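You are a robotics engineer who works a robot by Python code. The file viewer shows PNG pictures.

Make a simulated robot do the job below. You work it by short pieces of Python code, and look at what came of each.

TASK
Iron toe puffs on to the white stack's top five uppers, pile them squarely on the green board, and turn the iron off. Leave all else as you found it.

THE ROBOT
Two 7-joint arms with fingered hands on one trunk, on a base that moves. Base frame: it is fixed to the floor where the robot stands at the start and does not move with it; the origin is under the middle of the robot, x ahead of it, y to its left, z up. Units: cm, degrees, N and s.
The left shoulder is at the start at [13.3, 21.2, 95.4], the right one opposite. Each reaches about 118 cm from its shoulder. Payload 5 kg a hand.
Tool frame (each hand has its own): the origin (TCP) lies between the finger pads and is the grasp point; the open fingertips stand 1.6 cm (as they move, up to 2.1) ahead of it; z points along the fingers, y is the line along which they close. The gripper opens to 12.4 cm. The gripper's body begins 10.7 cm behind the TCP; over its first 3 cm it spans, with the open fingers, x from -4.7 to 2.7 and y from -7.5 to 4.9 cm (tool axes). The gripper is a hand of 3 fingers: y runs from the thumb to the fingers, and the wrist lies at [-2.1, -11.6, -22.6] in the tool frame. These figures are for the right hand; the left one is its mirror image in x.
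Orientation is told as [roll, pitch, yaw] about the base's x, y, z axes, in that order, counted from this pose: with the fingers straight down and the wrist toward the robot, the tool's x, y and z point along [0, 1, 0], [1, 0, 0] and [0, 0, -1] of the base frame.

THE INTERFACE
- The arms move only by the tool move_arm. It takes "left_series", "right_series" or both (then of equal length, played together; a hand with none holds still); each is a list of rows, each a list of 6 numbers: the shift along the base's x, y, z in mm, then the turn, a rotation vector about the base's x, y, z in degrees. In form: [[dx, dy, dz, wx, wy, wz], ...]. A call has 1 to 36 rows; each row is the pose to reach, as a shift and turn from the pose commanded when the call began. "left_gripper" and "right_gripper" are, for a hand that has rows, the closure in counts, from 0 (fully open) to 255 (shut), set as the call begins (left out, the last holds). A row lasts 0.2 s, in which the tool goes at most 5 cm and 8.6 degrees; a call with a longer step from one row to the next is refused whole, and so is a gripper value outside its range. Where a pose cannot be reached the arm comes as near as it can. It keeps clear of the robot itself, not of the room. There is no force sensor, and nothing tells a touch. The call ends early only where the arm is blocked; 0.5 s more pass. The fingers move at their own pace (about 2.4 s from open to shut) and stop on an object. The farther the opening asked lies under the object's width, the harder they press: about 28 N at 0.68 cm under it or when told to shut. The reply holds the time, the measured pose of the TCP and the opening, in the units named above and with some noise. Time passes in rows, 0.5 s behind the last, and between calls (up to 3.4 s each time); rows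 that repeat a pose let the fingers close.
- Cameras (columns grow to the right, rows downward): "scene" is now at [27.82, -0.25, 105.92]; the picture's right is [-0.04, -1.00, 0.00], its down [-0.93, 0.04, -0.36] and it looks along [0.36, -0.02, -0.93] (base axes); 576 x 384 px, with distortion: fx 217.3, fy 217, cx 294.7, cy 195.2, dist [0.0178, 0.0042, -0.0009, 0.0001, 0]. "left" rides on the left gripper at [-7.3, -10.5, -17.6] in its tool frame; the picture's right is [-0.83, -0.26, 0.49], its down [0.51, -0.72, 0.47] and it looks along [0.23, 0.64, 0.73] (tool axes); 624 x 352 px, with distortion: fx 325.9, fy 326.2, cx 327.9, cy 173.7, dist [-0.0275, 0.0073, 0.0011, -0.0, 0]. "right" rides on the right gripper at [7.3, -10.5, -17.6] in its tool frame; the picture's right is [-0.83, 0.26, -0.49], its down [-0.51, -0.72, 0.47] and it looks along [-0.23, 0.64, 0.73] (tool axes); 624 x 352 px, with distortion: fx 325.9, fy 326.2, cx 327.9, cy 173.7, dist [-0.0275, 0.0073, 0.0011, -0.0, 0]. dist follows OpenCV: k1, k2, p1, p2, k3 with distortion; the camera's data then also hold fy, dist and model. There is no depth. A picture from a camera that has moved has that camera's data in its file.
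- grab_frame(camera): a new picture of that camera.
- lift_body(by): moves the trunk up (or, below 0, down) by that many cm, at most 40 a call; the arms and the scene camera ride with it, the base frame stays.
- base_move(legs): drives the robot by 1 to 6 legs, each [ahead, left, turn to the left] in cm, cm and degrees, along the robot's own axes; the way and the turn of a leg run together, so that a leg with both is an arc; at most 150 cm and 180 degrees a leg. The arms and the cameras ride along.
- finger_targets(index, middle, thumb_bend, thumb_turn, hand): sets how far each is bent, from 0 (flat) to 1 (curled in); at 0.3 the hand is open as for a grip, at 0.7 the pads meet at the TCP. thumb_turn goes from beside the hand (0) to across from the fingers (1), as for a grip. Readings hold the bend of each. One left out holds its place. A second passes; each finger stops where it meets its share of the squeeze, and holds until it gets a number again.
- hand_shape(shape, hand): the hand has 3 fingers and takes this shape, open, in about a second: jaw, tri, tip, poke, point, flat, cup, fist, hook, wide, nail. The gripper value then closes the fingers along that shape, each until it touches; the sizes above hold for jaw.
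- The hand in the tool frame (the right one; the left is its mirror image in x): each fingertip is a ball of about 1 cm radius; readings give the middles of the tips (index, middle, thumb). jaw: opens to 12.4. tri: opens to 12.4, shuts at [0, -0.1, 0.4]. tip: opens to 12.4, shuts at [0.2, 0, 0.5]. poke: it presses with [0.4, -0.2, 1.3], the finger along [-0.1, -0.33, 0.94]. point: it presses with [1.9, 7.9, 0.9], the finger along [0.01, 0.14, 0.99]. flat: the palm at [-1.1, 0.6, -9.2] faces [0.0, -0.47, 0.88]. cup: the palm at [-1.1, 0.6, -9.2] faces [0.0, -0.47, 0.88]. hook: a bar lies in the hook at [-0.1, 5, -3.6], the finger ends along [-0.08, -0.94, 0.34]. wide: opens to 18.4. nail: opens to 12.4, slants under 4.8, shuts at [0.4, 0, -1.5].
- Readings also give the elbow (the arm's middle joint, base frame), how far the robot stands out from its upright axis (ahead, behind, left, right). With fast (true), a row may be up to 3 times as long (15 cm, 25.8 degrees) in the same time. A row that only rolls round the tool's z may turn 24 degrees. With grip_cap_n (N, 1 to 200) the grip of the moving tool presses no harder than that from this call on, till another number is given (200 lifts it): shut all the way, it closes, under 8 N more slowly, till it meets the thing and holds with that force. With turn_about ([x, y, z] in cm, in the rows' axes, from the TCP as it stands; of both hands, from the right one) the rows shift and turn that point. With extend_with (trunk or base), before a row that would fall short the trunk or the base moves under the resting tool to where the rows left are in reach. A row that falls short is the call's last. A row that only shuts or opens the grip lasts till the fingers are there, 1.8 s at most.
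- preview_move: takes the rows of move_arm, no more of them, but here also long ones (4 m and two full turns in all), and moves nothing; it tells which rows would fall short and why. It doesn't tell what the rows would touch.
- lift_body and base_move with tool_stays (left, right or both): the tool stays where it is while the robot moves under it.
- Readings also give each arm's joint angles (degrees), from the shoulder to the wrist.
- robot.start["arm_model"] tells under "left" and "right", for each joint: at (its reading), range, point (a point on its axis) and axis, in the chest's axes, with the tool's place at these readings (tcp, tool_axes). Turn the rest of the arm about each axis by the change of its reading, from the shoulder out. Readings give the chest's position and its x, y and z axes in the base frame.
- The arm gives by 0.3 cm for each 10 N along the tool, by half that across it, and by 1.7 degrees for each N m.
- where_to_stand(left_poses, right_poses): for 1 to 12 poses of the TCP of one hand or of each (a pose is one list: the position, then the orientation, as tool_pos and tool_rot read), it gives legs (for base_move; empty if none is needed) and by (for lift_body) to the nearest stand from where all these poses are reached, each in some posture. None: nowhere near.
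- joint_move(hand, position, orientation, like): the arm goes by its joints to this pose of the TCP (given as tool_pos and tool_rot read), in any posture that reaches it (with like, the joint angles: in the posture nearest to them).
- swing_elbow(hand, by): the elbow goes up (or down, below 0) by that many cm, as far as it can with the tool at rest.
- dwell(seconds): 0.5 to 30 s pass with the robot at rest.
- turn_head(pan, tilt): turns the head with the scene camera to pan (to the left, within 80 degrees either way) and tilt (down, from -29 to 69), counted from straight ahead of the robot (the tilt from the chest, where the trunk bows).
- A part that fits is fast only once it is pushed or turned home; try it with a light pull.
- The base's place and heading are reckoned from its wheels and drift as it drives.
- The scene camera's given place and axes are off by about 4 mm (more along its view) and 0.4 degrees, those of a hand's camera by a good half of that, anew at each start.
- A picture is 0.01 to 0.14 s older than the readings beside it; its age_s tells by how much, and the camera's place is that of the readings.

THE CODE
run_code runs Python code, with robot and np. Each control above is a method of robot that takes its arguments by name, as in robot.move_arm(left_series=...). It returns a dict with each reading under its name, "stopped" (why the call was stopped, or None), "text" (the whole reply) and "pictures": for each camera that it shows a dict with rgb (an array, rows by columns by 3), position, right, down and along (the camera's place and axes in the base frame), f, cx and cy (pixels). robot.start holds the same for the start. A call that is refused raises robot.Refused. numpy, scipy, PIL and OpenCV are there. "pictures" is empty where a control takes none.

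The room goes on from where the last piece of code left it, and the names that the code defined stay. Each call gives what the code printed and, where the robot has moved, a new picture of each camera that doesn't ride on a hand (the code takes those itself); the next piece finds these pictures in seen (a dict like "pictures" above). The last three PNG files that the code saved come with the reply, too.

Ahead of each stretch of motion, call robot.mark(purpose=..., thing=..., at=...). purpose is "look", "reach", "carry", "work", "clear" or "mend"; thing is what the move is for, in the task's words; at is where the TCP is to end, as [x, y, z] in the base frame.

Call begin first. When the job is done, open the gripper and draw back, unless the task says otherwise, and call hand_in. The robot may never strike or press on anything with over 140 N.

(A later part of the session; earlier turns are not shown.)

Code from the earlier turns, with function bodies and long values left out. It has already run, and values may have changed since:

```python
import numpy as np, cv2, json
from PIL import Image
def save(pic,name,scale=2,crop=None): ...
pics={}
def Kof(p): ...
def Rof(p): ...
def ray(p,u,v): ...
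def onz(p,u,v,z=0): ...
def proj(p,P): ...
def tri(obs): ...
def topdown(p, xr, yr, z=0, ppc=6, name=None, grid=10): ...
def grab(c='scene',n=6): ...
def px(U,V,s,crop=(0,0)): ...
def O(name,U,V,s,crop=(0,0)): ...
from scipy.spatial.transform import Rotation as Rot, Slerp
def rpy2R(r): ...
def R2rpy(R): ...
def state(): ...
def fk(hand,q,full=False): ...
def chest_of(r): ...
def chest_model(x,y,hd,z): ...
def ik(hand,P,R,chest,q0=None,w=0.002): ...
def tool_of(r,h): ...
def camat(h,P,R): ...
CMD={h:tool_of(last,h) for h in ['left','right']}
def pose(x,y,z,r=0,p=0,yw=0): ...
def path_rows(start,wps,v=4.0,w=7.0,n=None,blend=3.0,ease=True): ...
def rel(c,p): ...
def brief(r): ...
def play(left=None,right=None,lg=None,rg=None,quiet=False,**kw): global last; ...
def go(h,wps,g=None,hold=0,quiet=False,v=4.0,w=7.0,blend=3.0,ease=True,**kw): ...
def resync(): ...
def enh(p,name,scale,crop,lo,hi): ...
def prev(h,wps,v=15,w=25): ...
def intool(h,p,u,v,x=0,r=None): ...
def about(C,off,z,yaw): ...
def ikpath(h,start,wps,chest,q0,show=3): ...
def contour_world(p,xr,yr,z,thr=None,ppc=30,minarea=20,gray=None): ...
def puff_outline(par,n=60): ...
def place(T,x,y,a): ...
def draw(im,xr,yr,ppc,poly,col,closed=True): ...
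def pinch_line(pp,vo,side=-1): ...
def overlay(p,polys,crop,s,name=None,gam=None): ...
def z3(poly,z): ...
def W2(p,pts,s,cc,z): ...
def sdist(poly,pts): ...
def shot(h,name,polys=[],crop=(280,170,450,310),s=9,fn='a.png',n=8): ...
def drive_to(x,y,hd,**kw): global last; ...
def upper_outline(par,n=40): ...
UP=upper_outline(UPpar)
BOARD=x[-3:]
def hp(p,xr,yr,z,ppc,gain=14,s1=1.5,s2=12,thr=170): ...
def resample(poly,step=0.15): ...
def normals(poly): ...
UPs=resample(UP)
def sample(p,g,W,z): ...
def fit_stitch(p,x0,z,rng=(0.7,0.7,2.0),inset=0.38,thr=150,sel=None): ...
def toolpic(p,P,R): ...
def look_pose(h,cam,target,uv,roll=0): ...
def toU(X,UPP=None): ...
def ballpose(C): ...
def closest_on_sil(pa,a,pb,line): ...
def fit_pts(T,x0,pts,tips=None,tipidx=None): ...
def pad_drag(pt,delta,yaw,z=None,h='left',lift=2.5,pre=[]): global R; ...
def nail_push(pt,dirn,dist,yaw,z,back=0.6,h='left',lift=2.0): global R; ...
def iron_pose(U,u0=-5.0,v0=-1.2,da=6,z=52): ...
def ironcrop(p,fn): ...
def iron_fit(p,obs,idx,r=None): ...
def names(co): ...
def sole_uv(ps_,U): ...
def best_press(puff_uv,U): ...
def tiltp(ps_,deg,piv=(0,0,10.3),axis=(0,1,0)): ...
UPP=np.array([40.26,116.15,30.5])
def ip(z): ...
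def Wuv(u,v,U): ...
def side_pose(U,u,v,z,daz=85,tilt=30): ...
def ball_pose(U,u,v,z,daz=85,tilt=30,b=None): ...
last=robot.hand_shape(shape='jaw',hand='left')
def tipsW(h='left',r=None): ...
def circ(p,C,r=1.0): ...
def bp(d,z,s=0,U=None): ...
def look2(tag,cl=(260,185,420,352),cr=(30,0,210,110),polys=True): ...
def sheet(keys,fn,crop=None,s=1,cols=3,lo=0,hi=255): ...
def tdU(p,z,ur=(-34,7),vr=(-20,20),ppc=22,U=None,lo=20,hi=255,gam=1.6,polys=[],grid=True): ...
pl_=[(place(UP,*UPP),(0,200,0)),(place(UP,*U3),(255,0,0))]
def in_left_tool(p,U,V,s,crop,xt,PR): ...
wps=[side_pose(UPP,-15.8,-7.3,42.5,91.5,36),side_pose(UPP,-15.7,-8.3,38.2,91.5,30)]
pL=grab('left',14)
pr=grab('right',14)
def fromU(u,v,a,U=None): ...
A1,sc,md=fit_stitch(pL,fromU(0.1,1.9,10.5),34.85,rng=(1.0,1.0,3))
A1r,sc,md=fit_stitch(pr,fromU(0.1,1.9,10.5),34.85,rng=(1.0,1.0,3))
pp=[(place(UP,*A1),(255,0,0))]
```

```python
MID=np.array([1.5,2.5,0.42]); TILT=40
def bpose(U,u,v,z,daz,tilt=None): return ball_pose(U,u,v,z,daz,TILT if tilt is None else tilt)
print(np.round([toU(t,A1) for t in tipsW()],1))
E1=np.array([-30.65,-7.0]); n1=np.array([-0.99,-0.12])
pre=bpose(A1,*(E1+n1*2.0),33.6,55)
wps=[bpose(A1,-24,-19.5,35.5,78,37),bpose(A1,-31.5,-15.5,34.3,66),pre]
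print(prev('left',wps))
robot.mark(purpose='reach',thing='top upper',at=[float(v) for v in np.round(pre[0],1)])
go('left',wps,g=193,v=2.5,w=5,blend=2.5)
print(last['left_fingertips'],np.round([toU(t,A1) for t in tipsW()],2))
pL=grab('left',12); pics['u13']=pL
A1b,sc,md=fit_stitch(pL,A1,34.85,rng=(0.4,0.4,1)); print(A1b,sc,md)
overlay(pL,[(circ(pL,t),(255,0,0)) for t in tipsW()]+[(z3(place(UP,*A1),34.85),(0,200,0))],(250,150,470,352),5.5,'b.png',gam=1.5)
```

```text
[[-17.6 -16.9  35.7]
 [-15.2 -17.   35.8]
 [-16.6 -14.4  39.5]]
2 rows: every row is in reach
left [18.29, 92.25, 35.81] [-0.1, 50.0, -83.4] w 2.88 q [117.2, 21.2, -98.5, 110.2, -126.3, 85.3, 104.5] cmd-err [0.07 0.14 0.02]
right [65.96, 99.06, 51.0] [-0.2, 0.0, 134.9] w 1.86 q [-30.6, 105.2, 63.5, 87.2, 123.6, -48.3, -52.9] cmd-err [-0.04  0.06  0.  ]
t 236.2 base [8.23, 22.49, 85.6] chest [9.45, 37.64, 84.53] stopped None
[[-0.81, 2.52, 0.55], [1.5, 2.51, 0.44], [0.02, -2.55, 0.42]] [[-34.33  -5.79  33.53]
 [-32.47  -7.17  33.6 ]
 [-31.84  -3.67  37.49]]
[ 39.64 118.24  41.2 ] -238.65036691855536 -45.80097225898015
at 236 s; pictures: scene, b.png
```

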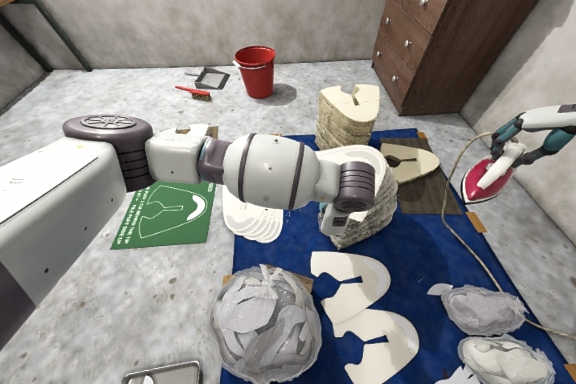

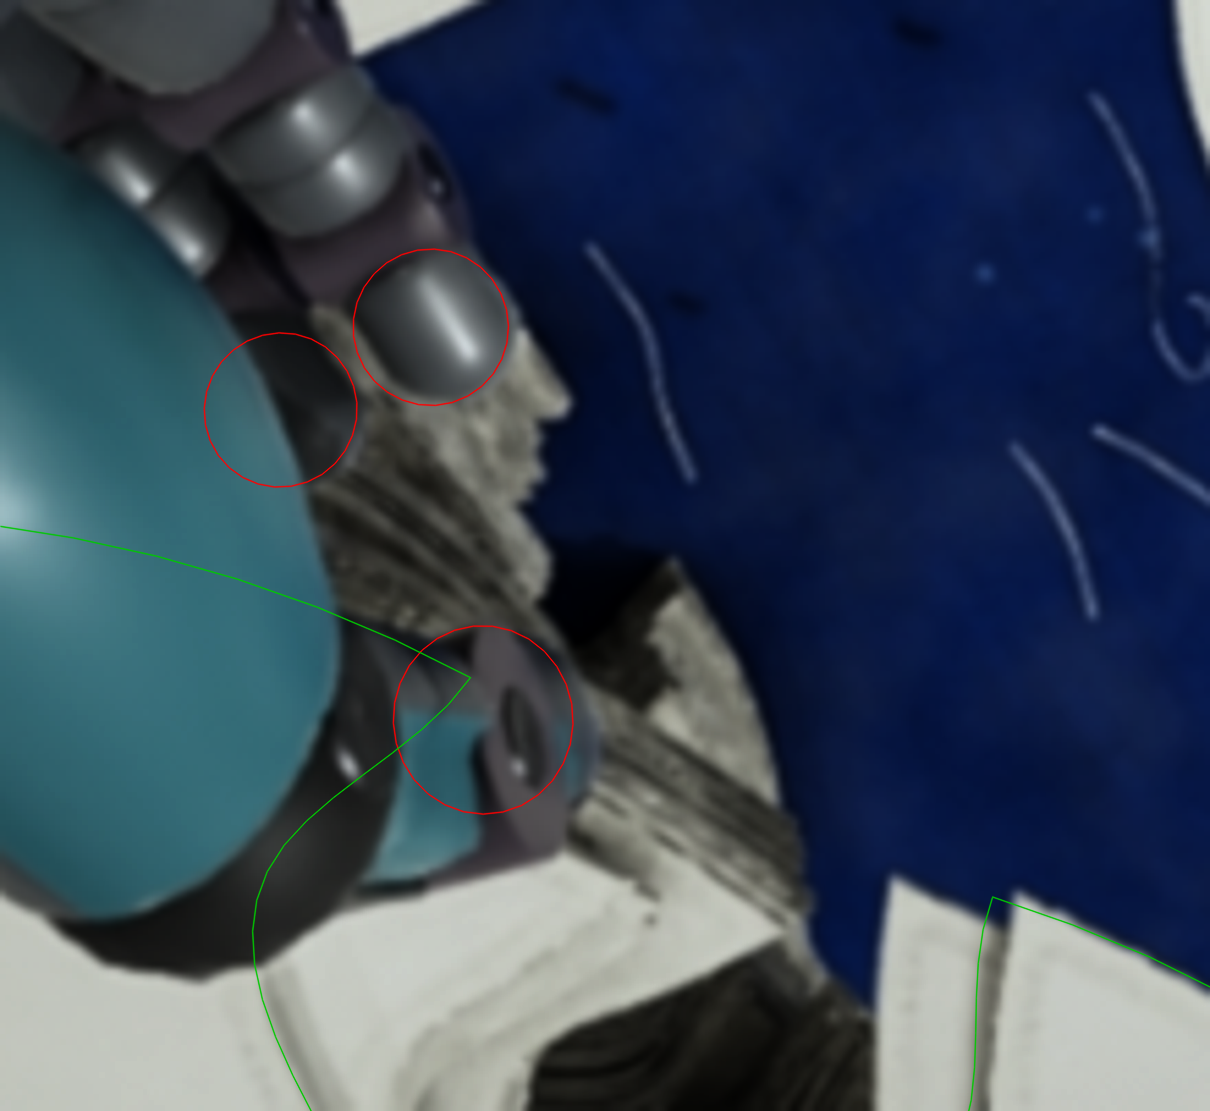

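```python
def bq(d,z): return bpose(A1,*(E1+n1*d),z,55)
rows=path_rows(CMD['left'],[bq(0.88,33.7)],v=0.8)+path_rows(bq(0.88,33.7),[bq(0.88,35.2),bq(0.5,36.3)],v=0.6,blend=0.3)
play(left=rows)
print(np.round([toU(t,A1) for t in tipsW()],2))
pL=grab('left',10); pics['u14']=pL; pr=grab('right',10); pics['ru14']=pr
overlay(pL,[(circ(pL,t),(255,0,0)) for t in tipsW()]+[(z3(place(UP,*A1),34.85),(0,200,0))],(200,150,470,352),4.5,'b.png',gam=1.5)
enh(pr,'a.png',7,(50,0,230,90),20,250)
ps=grab('scene',6); enh(ps,'c.png',9,(290,150,410,240),40,255)
```

```text
left [19.2, 93.29, 38.35] [-0.1, 49.9, -83.5] w 2.88 q [119.1, 20.4, -97.1, 109.7, -123.7, 86.5, 103.8] cmd-err [-0.01  0.06 -0.14]
right [65.96, 99.06, 51.0] [-0.2, 0.0, 134.9] w 1.86 q [-30.6, 105.2, 63.5, 87.2, 123.7, -48.3, -53.0] cmd-err [-0.04  0.06  0.  ]
t 238.4 base [8.23, 22.49, 85.6] chest [9.38, 37.72, 84.59] stopped None
[[-32.96  -5.62  36.07]
 [-31.11  -7.    36.14]
 [-30.47  -3.49  40.03]]
at 238 s; pictures: scene, b.png, a.png, c.png
```

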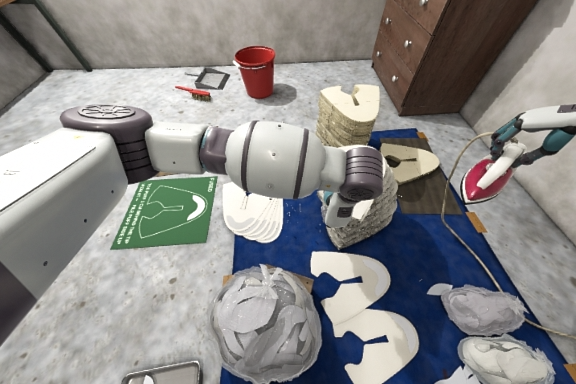

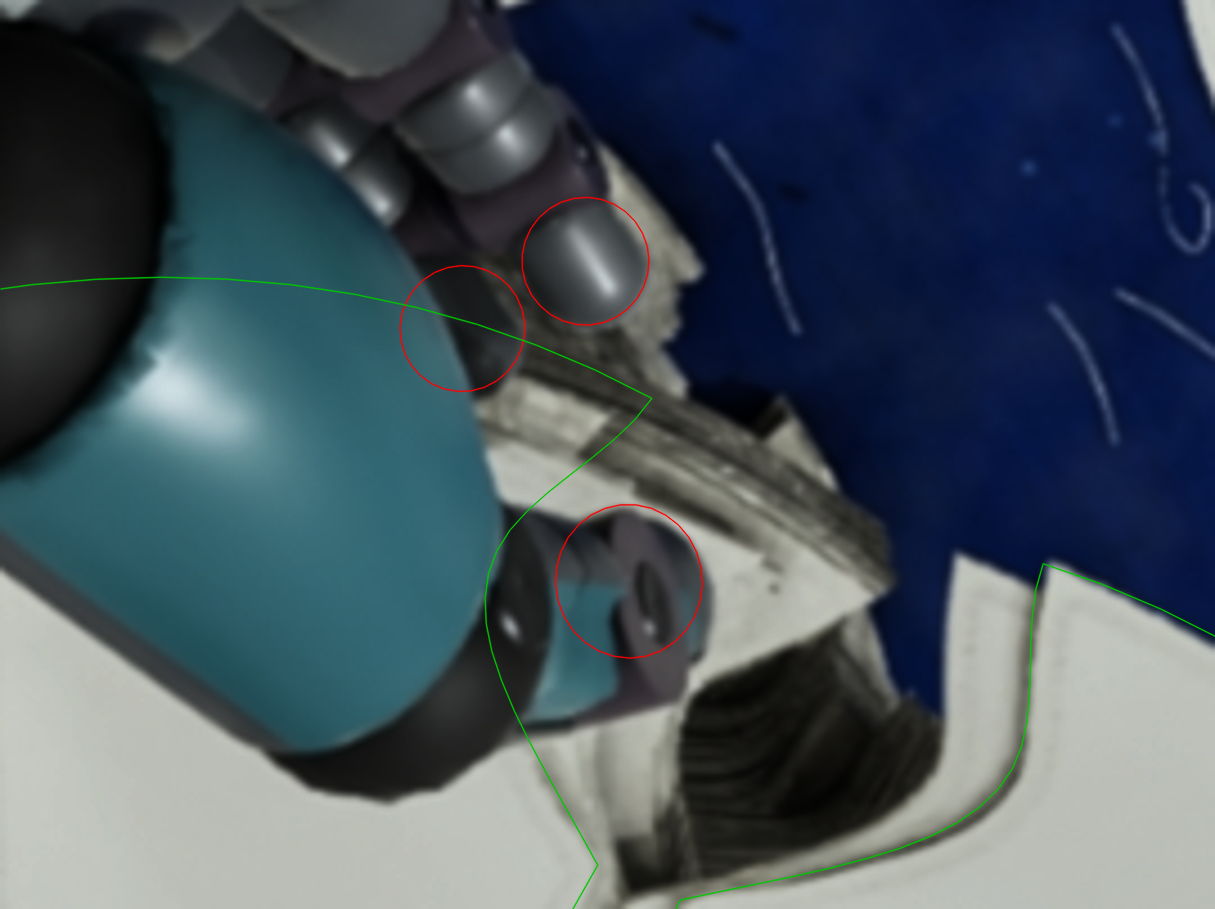

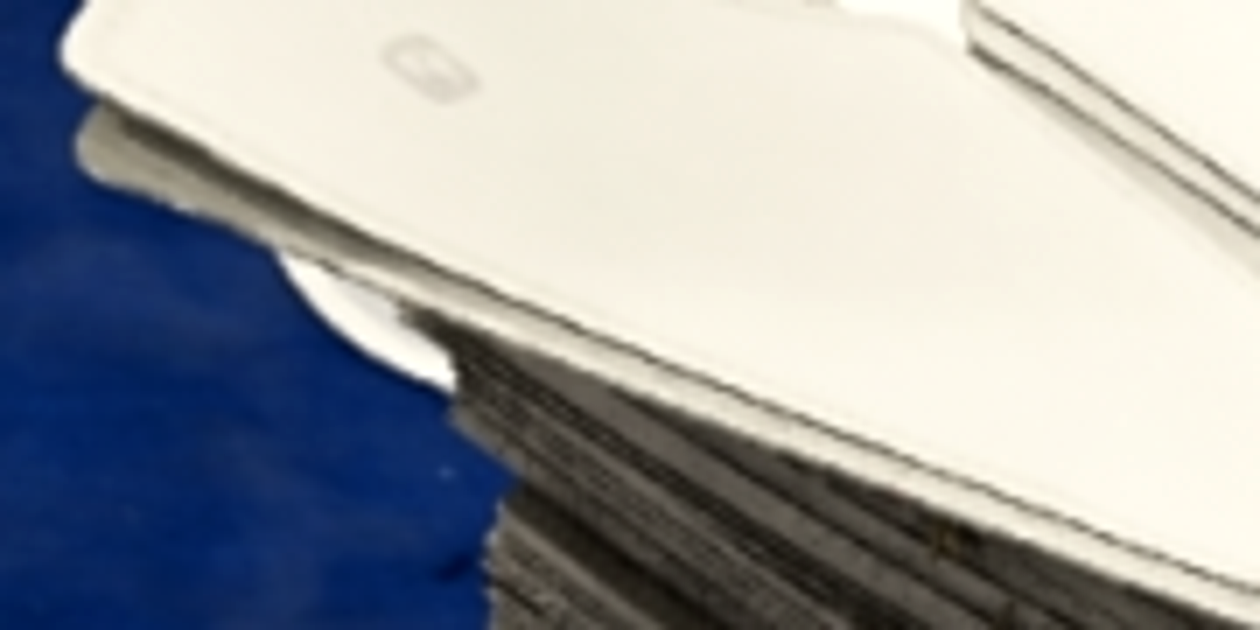

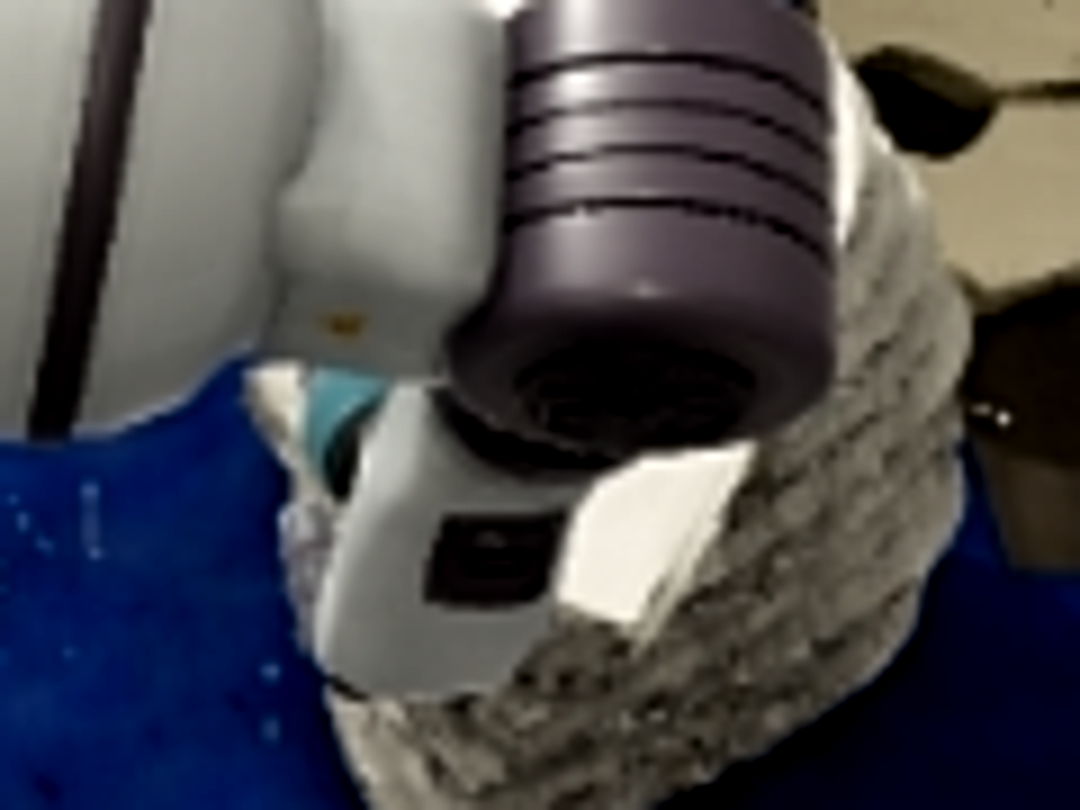

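```python
wps=[bpose(A1,-29.0,-7.2,36.65,57),bpose(A1,-27.6,-10.2,36.6,66),bpose(A1,-25.3,-12.3,36.6,78),bpose(A1,-21.6,-11.1,36.6,86),bpose(A1,-14.9,-8.85,36.6,91),bpose(A1,-6.8,-5.5,36.6,95)]
rows=path_rows(CMD['left'],wps,v=1.8,w=5,blend=1.0)
t=robot.preview_move(left_series=[rel(CMD['left'],p) for p in rows])['text']; print(len(rows),t[:300])
assert t.startswith('every')
robot.mark(purpose='reach',thing='top upper',at=[float(v) for v in np.round(rows[-1][0],1)])
play(left=rows)
print(np.round([toU(t,A1) for t in tipsW()],2))
pL=grab('left',8); pics['u15']=pL; pr=grab('right',8); pics['ru15']=pr
overlay(pL,[(circ(pL,t),(255,0,0)) for t in tipsW()]+[(z3(place(UP,*A1),34.85),(0,200,0))],(200,0,624,352),2.8,'b.png',gam=1.5)
overlay(pr,[(circ(pr,t),(255,0,0)) for t in tipsW()]+[(z3(place(UP,*A1r),34.85),(0,200,0))],(50,0,350,140),4.5,'a.png',gam=1.2)
```

```text
18 every row is in reach
left fingertips at the last pose, as now bent (base frame): [[36.4, 107.7, 36.4], [38.0, 109.5, 36.4], [34.7, 110.6, 40.4]]
left [36.07, 109.28, 38.69] [-0.7, 50.1, -44.1] w 2.89 q [119.4, -13.6, -87.9, 46.3, -119.4, 87.8, 112.7] cmd-err [-0.06  0.11 -0.1 ]
right [65.95, 99.06, 51.01] [-0.2, 0.0, 134.9] w 1.86 q [-30.6, 105.2, 63.5, 87.2, 123.6, -48.3, -52.9] cmd-err [-0.05  0.06  0.01]
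t 242.4 base [8.23, 22.49, 85.6] chest [9.38, 37.72, 84.56] stopped None
[[-9.1  -5.5  36.41]
 [-6.79 -5.37 36.47]
 [-8.52 -2.28 40.38]]
at 242 s; pictures: scene, b.png, a.png
```

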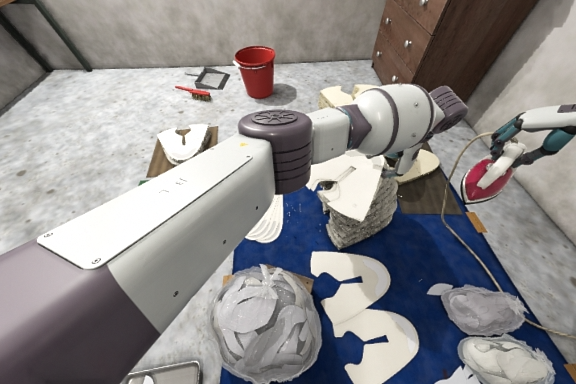

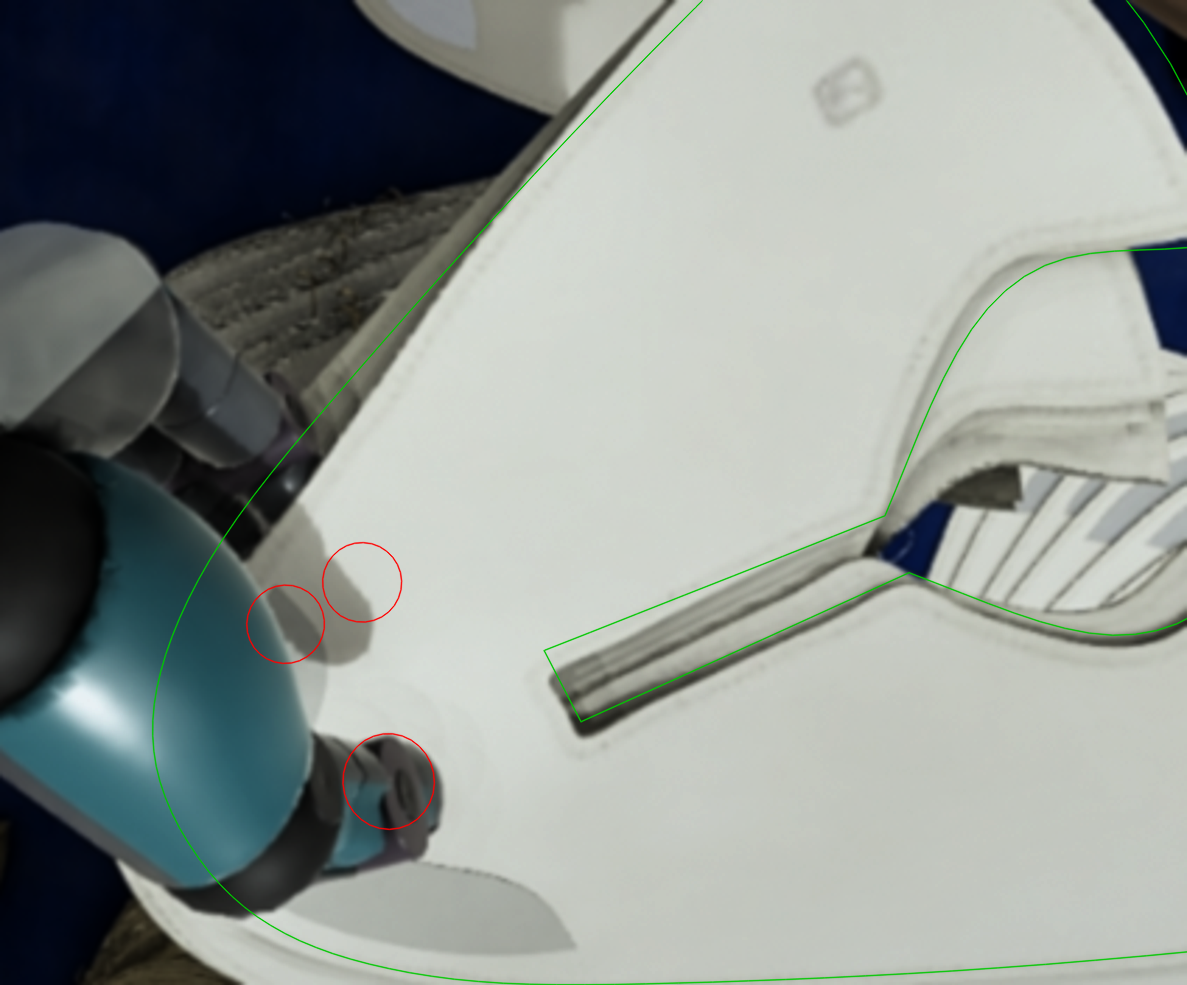

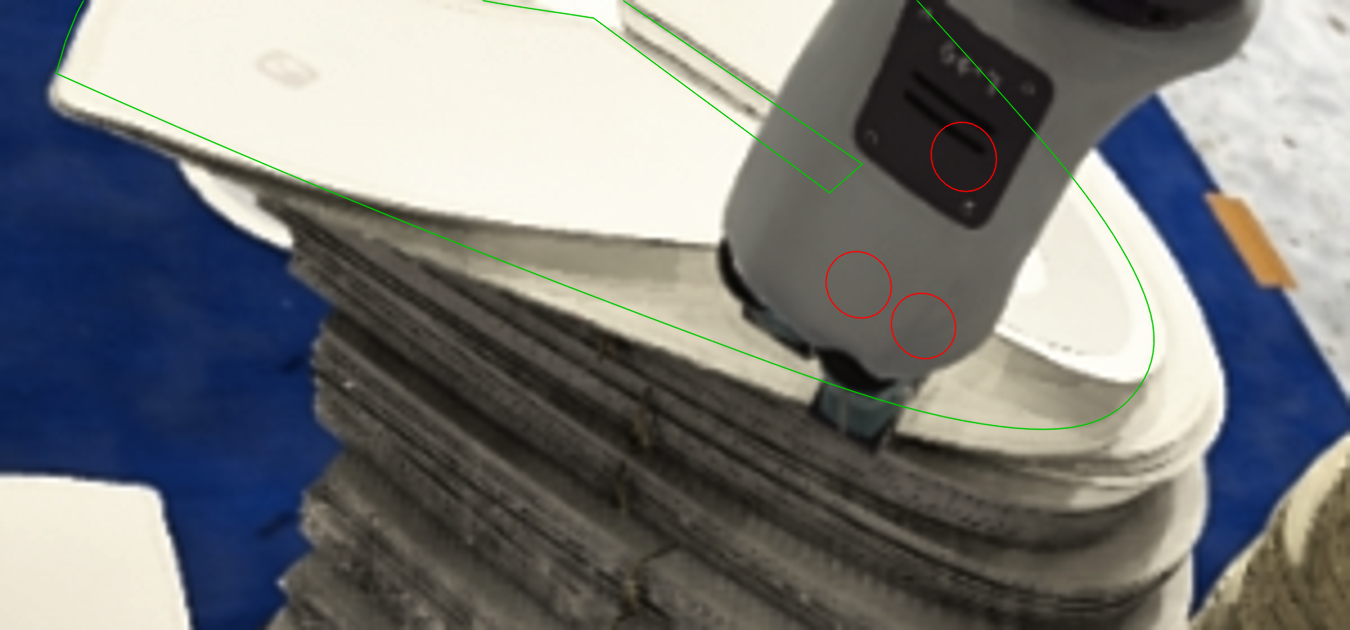

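```python
def hpose(U,u,v,z,daz=95,tilt=40,roll=0):
    P_,R_=side_pose(U,u,v,z,daz,tilt); return P_,R_@Rot.from_euler('z',-roll,degrees=True).as_matrix()
g0=toU(CMD['left'][0],A1); print(np.round(g0,2))
dH=np.array([np.cos(np.radians(150)),np.sin(np.radians(150))])
def lift_wps(U,g0,z0):
    return [hpose(U,*(g0[:2]+dH*d),z0+h,95,t,r) for d,h,t,r in [(2.0,9,38,14),(5,16,34,26),(8,24,32,33),(10,31,32,33)]]
above=hpose(BOARD,-18,3,36,97,32,33)
mid=[(np.array([0,108,64.]),hpose(BOARD,0,0,0,115,32,33)[1]),(np.array([-30,113,52.]),hpose(BOARD,0,0,0,103,32,33)[1])]
wps=lift_wps(A1,g0,34.9)+mid+[above]
rows=path_rows(CMD['left'],wps,v=5,w=8,ease=False)
print(len(rows),robot.preview_move(left_series=[rel(CMD['left'],p) for p in rows])['text'][:300])
for (u,v,z,dz,r) in [(-22,8,26,97,33),(-22,8,26,105,33),(-20,6,23,97,33),(-24,10,26,105,25),(-14,0,15,97,20)]:
    p_=hpose(BOARD,u,v,z,dz,32,r); W_=p_[0]+p_[1]@[2.1,-11.6,-22.6]; S_=chest_of(last)[0]+chest_of(last)[1]@[2,21.17,0]
    print(u,v,z,dz,r,np.round(p_[0],1),'wrist dist %.1f'%np.linalg.norm(W_-S_))
```

```text
[-8.41 -4.35 38.79]
25 every row is in reach
left fingertips at the last pose, as now bent (base frame): [[-53.9, 115.9, 33.4], [-52.1, 117.0, 34.5], [-56.4, 117.8, 37.5]]
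-22 8 26 97 33 [-59.1 121.2  26. ] wrist dist 90.1
-22 8 26 105 33 [-59.1 121.2  26. ] wrist dist 89.0
-20 6 23 97 33 [-57.  119.4  23. ] wrist dist 88.9
-24 10 26 105 25 [-61.3 123.1  26. ] wrist dist 91.2
-14 0 15 97 20 [-50.4 114.   15. ] wrist dist 84.9
at 242 s; pictures: scene
```

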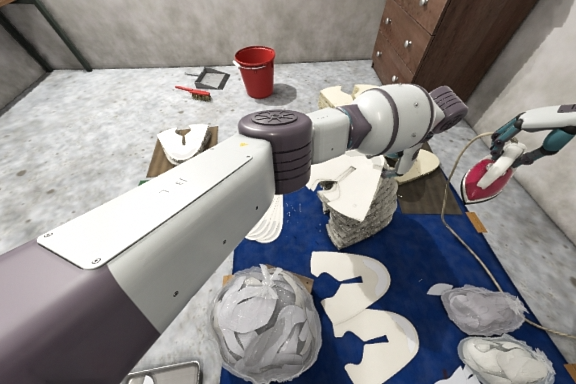

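```python
robot.mark(purpose='reach',thing='top upper',at=[float(v) for v in np.round(CMD['left'][0],1)])
go('left',[(CMD['left'][0]+[0,0,-0.5],CMD['left'][1])],g=255,hold=4,v=0.3,grip_cap_n=8)
print(last['left_fingertips'])
pL=grab('left',6); pics['u16']=pL; PIN1=tool_of(last,'left')
robot.mark(purpose='carry',thing='upper 1',at=[-44.4,109.9,4.2])
rows=path_rows(CMD['left'],wps,v=3.4,w=5,blend=4)
play(left=rows)
pL=grab('left',4); pics['u17']=pL; save(pL,'a_left.png',2)
ps=grab('scene',4); pics['su17']=ps; save(ps,'a_scene.png',2)
pr=grab('right',8); pics['ru17']=pr; save(pr,'a_right.png',2)
```

```text
left [36.09, 109.2, 38.37] [-0.5, 50.0, -44.0] w 0.0 q [119.1, -13.8, -88.1, 45.9, -119.6, 87.3, 112.6] cmd-err [-0.04  0.03  0.08]
right [65.95, 99.06, 51.01] [-0.2, 0.0, 134.9] w 1.86 q [-30.6, 105.2, 63.5, 87.2, 123.6, -48.3, -53.0] cmd-err [-0.05  0.06  0.01]
t 245.0 base [8.23, 22.49, 85.6] chest [9.38, 37.72, 84.56] stopped None
[[-0.83, 0.74, 0.59], [1.53, 0.5, 0.53], [0.03, -1.13, 0.55]]
left [-54.59, 116.61, 35.83] [40.9, 45.4, -27.1] w 0.0 q [104.0, 69.4, -75.4, 67.1, -74.8, 42.3, 25.5] cmd-err [ 0.11  0.   -0.17]
right [65.96, 99.06, 51.01] [-0.2, 0.0, 134.9] w 1.86 q [-30.5, 105.2, 63.5, 87.3, 123.6, -48.4, -52.9] cmd-err [-0.04  0.06  0.01]
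t 253.6 base [8.23, 22.49, 85.6] chest [9.49, 37.65, 84.48] stopped None
at 258 s; pictures: scene, a_left.png, a_scene.png, a_right.png
```

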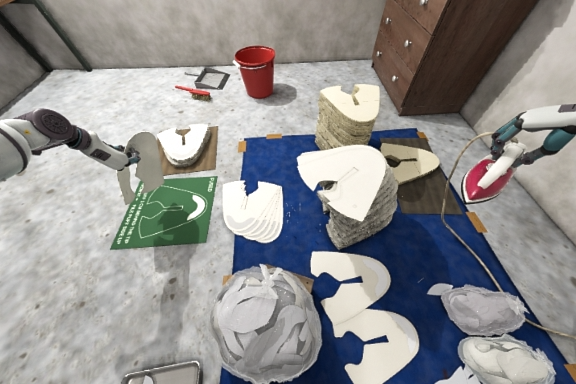

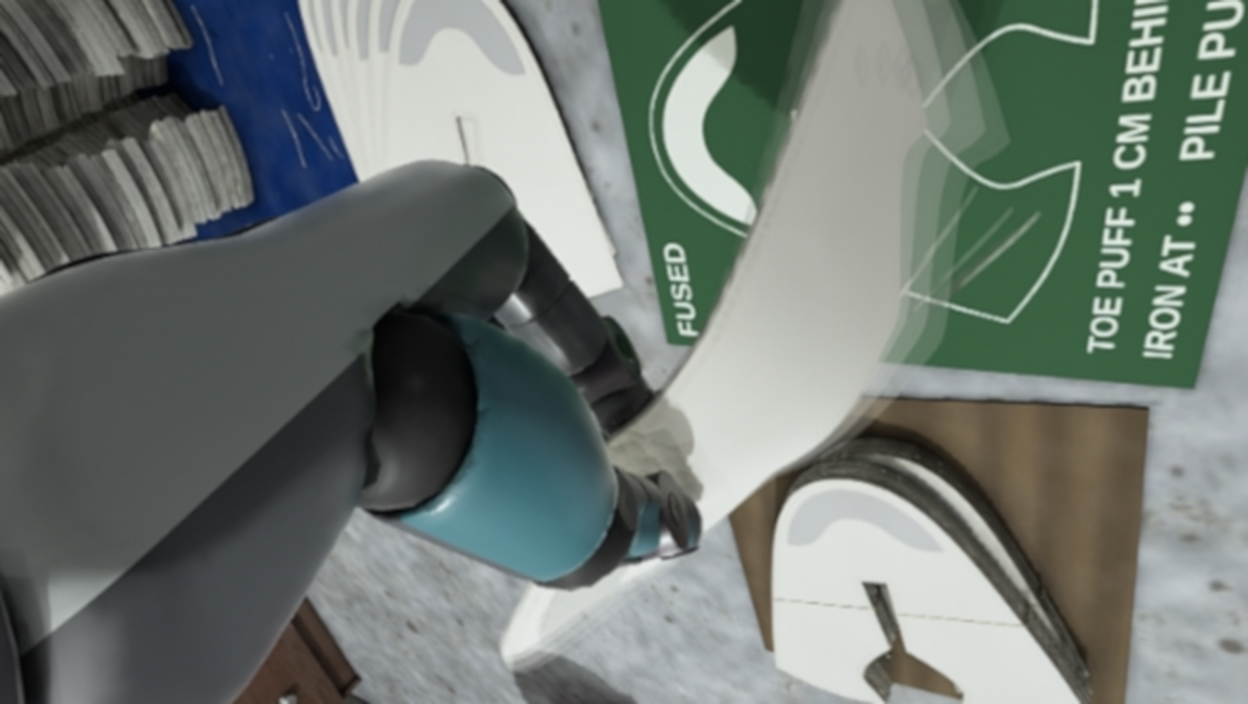

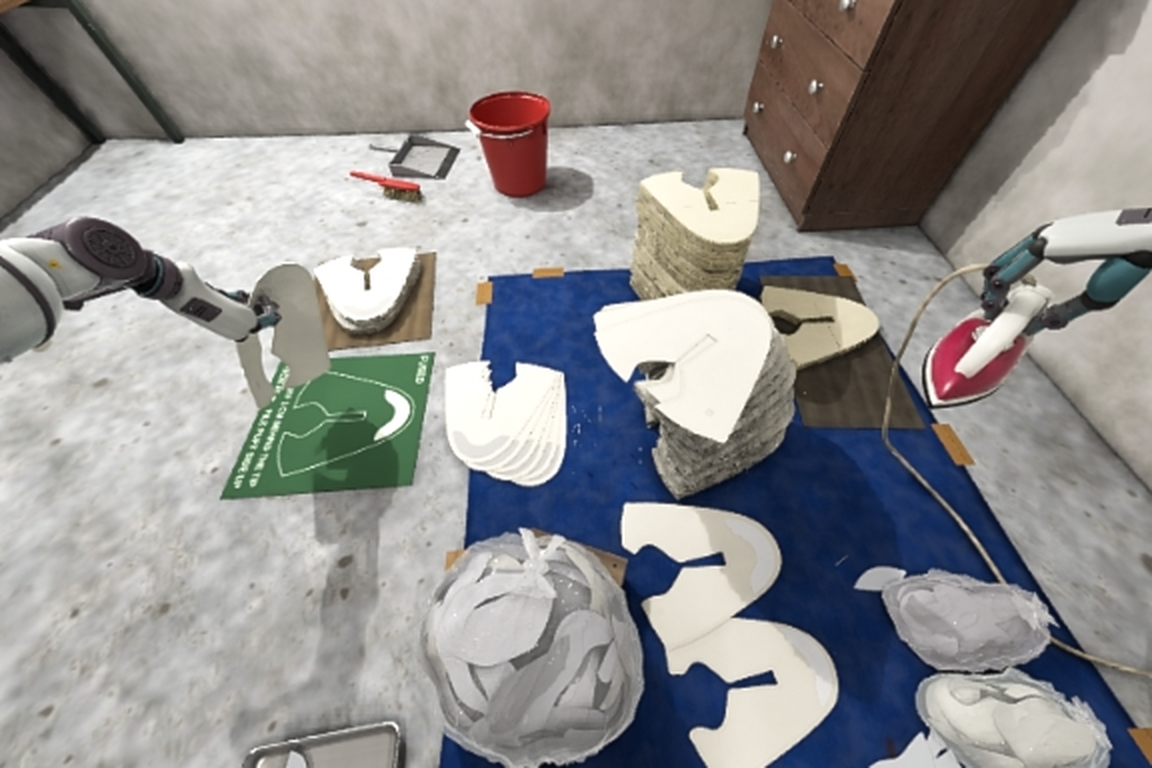

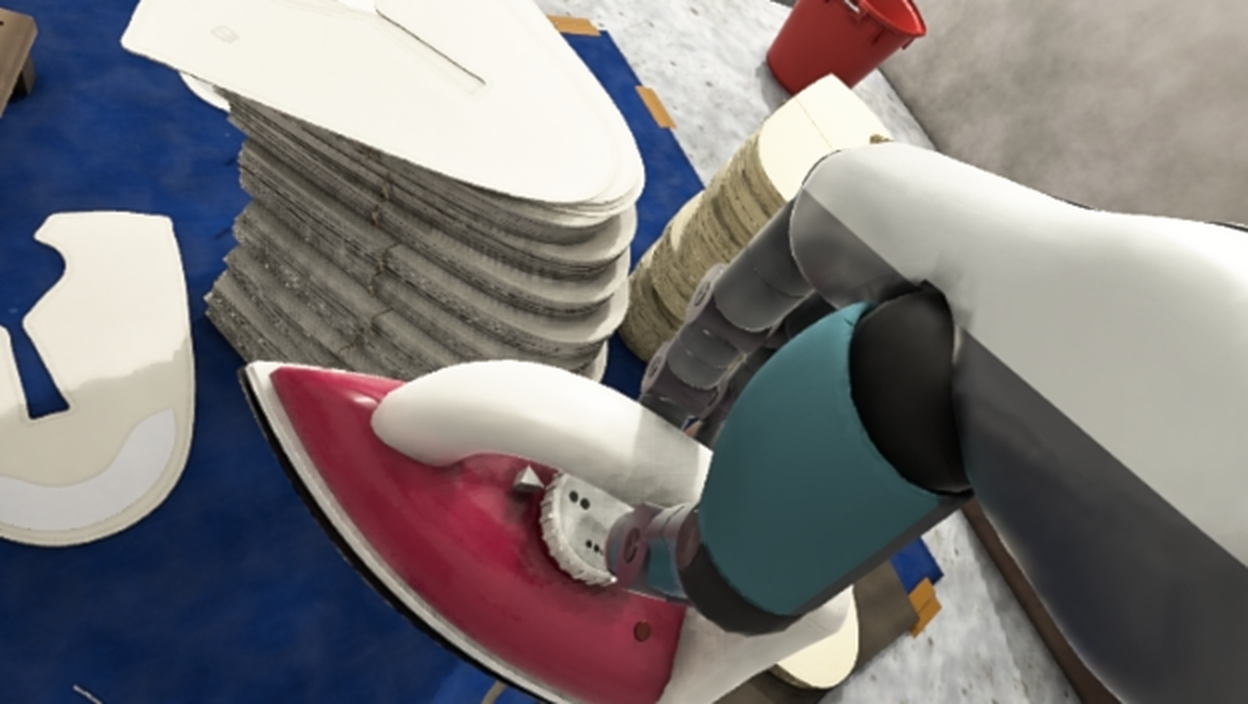

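```python
pL=grab('left',6); pics['u17']=pL; save(pL,'a_left.png',2)
ps=grab('scene',14); pics['su17']=ps
overlay(ps,[(z3(place(UP,*BOARD),0.5),(255,0,0))],(95,120,225,255),8,'a.png')
overlay(pL,[(z3(place(UP,*BOARD),0.5),(255,0,0))],(300,0,624,220),4,'b.png')
```

```text
at 261 s; pictures: a_left.png, a.png, b.png
```

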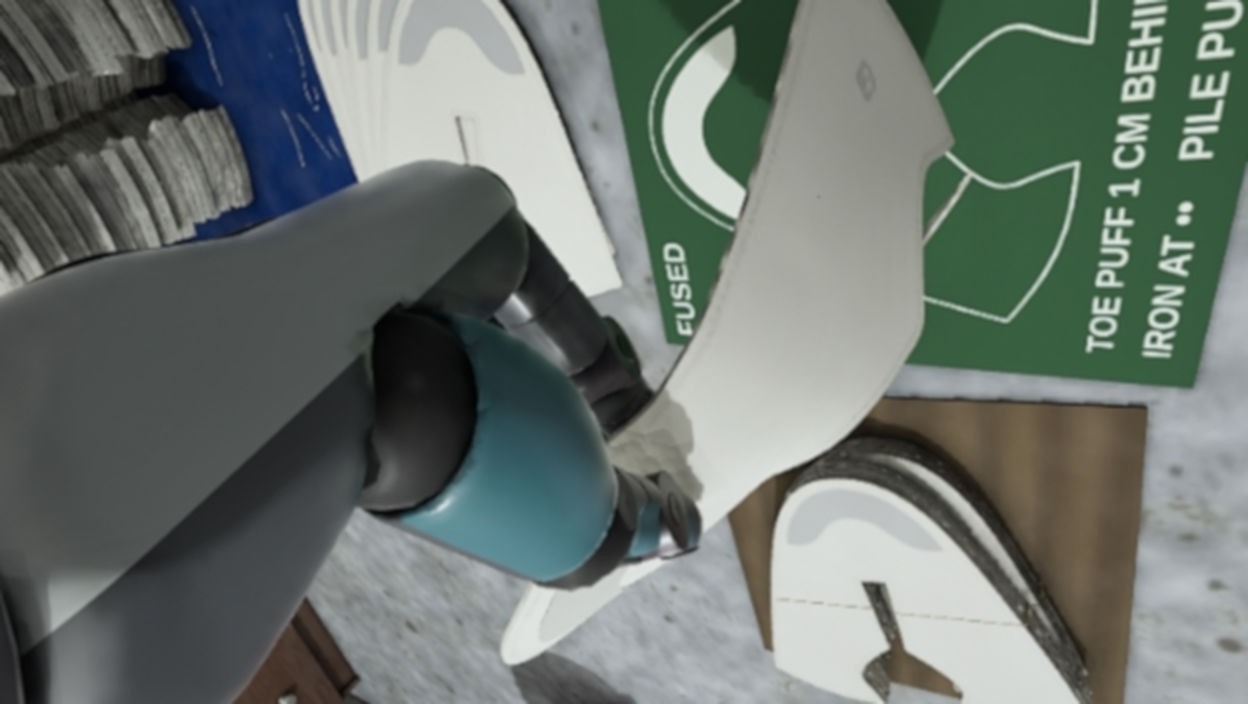

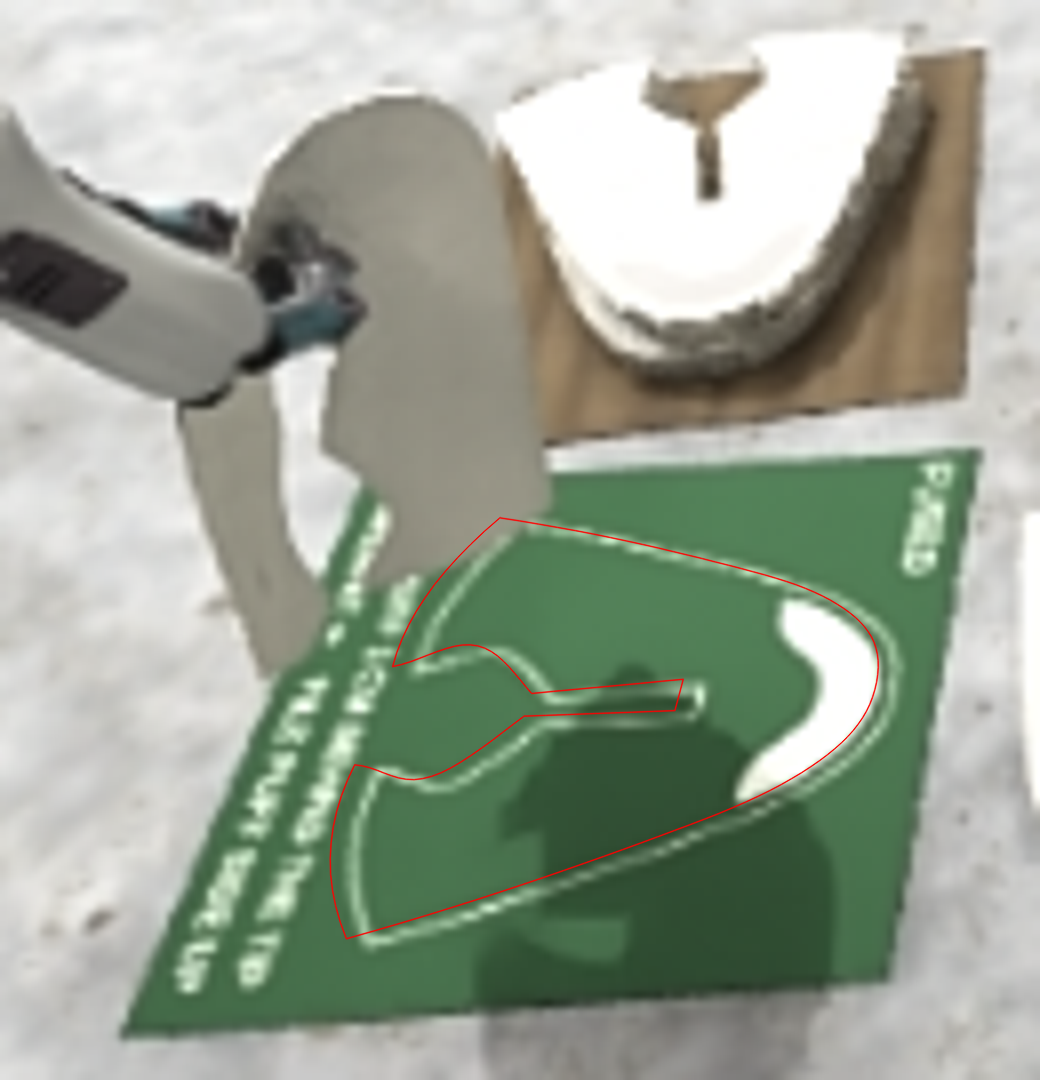

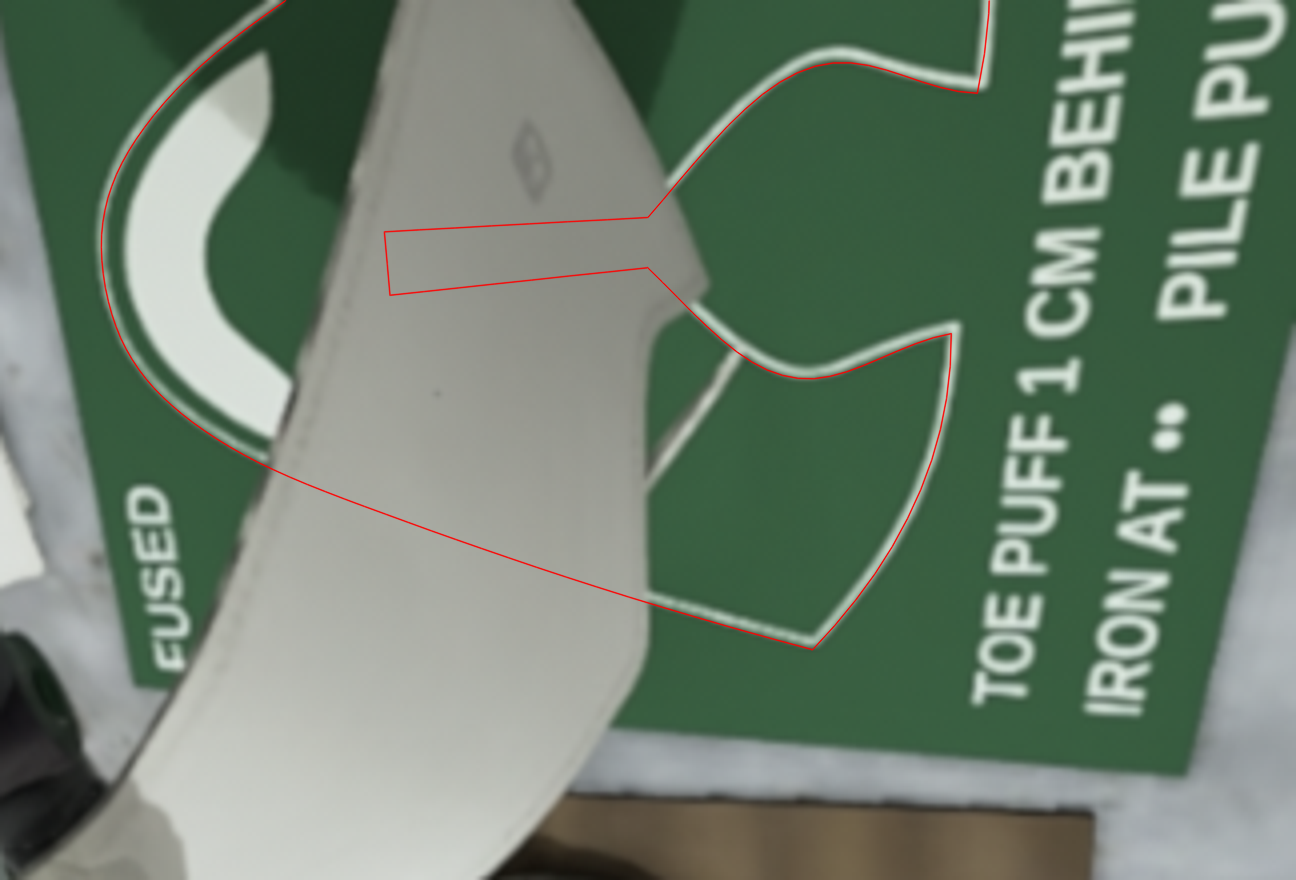

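```python
def SO(p,U,V,s,crop): u,v=px(U,V,s,crop); return (p,u-2.5,v-0.9)
ps=pics['su17']
Xa,e=tri([SO(ps,368,590,8,(95,120)),O('u17',742,350,4,(300,0))]); print('far inner',np.round(toU(Xa,BOARD),1),e)
Xb,e=tri([SO(ps,335,607,8,(95,120)),O('u17',708,285,4,(300,0))]); print('near inner',np.round(toU(Xb,BOARD),1),e)
for nm,U,V,ref,L in [('far outer',548,510,Xa,12.3),('near outer',270,682,Xb,12.3)]:
    _,u,v=SO(ps,U,V,8,(95,120)); d=ray(ps,u,v); o=ps['position']; b_=(ref-o)@d; c_=np.sqrt(max(0,L*L-(np.linalg.norm(ref-o)**2-b_*b_)))
    print(nm,[np.round(toU(o+d*(b_+s*c_),BOARD),1) for s in (-1,1)],[np.round(proj(pics['u17'],o+d*(b_+s*c_))[0]) for s in (-1,1)])
print('tcp',np.round(toU(tool_of(last,'left')[0],BOARD),1))
print('grasp in sheet frame', np.round(toU(PIN1[0],A1),2))
Ag,sc,md=fit_stitch(pics['u16'],A1,34.9,rng=(0.8,0.8,3),sel=(UPs[:,1]>0)&(UPs[:,0]<-12)); print(Ag,sc,md,np.round(toU(PIN1[0],Ag),2))
```

```text
far inner [-25.3   0.4  13.1] [array([-0.4,  0.5]), array([-1.5,  2.5])]
near inner [-24.8  -2.1  15.3] [array([-0., -0.]), array([-0.,  0.])]
far outer [array([-13.9,   2.4,  17.1]), array([-20.6,  10.4,   7.7])] [array([369., 123.]), array([447., 151.])]
near outer [array([-20.8, -11.7,  21.9]), array([-33.8,  -0.9,   6.9])] [array([409., -34.]), array([579.,  56.])]
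tcp [-17.9   3.   35.8]
grasp in sheet frame [-8.42 -4.31 38.37]
[ 39.16 118.98  43.  ] -462.0107264906327 -15.428156032638753 [-8.92 -5.06 38.37]
at 261 s; pictures: none, as the robot has not moved
```

```python
def laywps(U,dz=0,off=(0,0)):
    L=[(-25.2,8.6,30,97,32,33),(-24.3,7.8,27.0,97,32,33),(-20.3,2.5,22.5,96,28,33),(-15.8,-1.3,17.3,95,26,31),(-12.3,-3.5,12.2,95,28,22),(-9.8,-4.6,7.3,94.5,34,10),(-8.7,-4.7,3.7,94.5,40,0)]
    return [hpose(U,u+off[0],v+off[1],z+dz,a,t,r) for u,v,z,a,t,r in L]
LW=laywps(BOARD)
rows=path_rows(CMD['left'],LW[:1],v=1.4,w=3); rows+=path_rows(rows[-1],LW[1:4],v=1.6,w=3,blend=1.5)
t=robot.preview_move(left_series=[rel(CMD['left'],p) for p in rows])['text']; print(len(rows),t[:300])
assert t.startswith('every')
play(left=rows)
def lookB(tag,z=0.6,polys=None):
    pL=grab('left',4); pics['b'+tag]=pL; ps=grab('scene',6); pics['sb'+tag]=ps
    pp=[(z3(place(UP,*BOARD),z),(255,0,0))] if polys is None else polys
    overlay(pL,pp,(200,0,624,352),2.8,'b.png'); q=dict(ps); q['cx']=ps['cx']+2.5; q['cy']=ps['cy']+0.9; overlay(q,pp,(95,140,225,255),8,'a.png')
lookB('1')
```

```text
24 every row is in reach
left fingertips at the last pose, as now bent (base frame): [[-52.5, 112.6, 16.0], [-50.6, 113.5, 17.3], [-52.8, 113.3, 17.8]]
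left [-52.02, 112.63, 17.13] [46.3, 50.1, -26.3] w 0.0 q [86.2, 60.6, -71.5, 58.3, -64.1, 24.5, 4.8] cmd-err [ 0.11  0.11 -0.17]
right [65.95, 99.07, 51.0] [-0.2, 0.0, 134.9] w 1.83 q [-30.5, 105.2, 63.5, 87.3, 123.6, -48.3, -52.9] cmd-err [-0.05  0.07  0.  ]
t 267.0 base [8.23, 22.49, 85.6] chest [9.48, 37.64, 84.53] stopped None
at 267 s; pictures: scene, b.png, a.png
```

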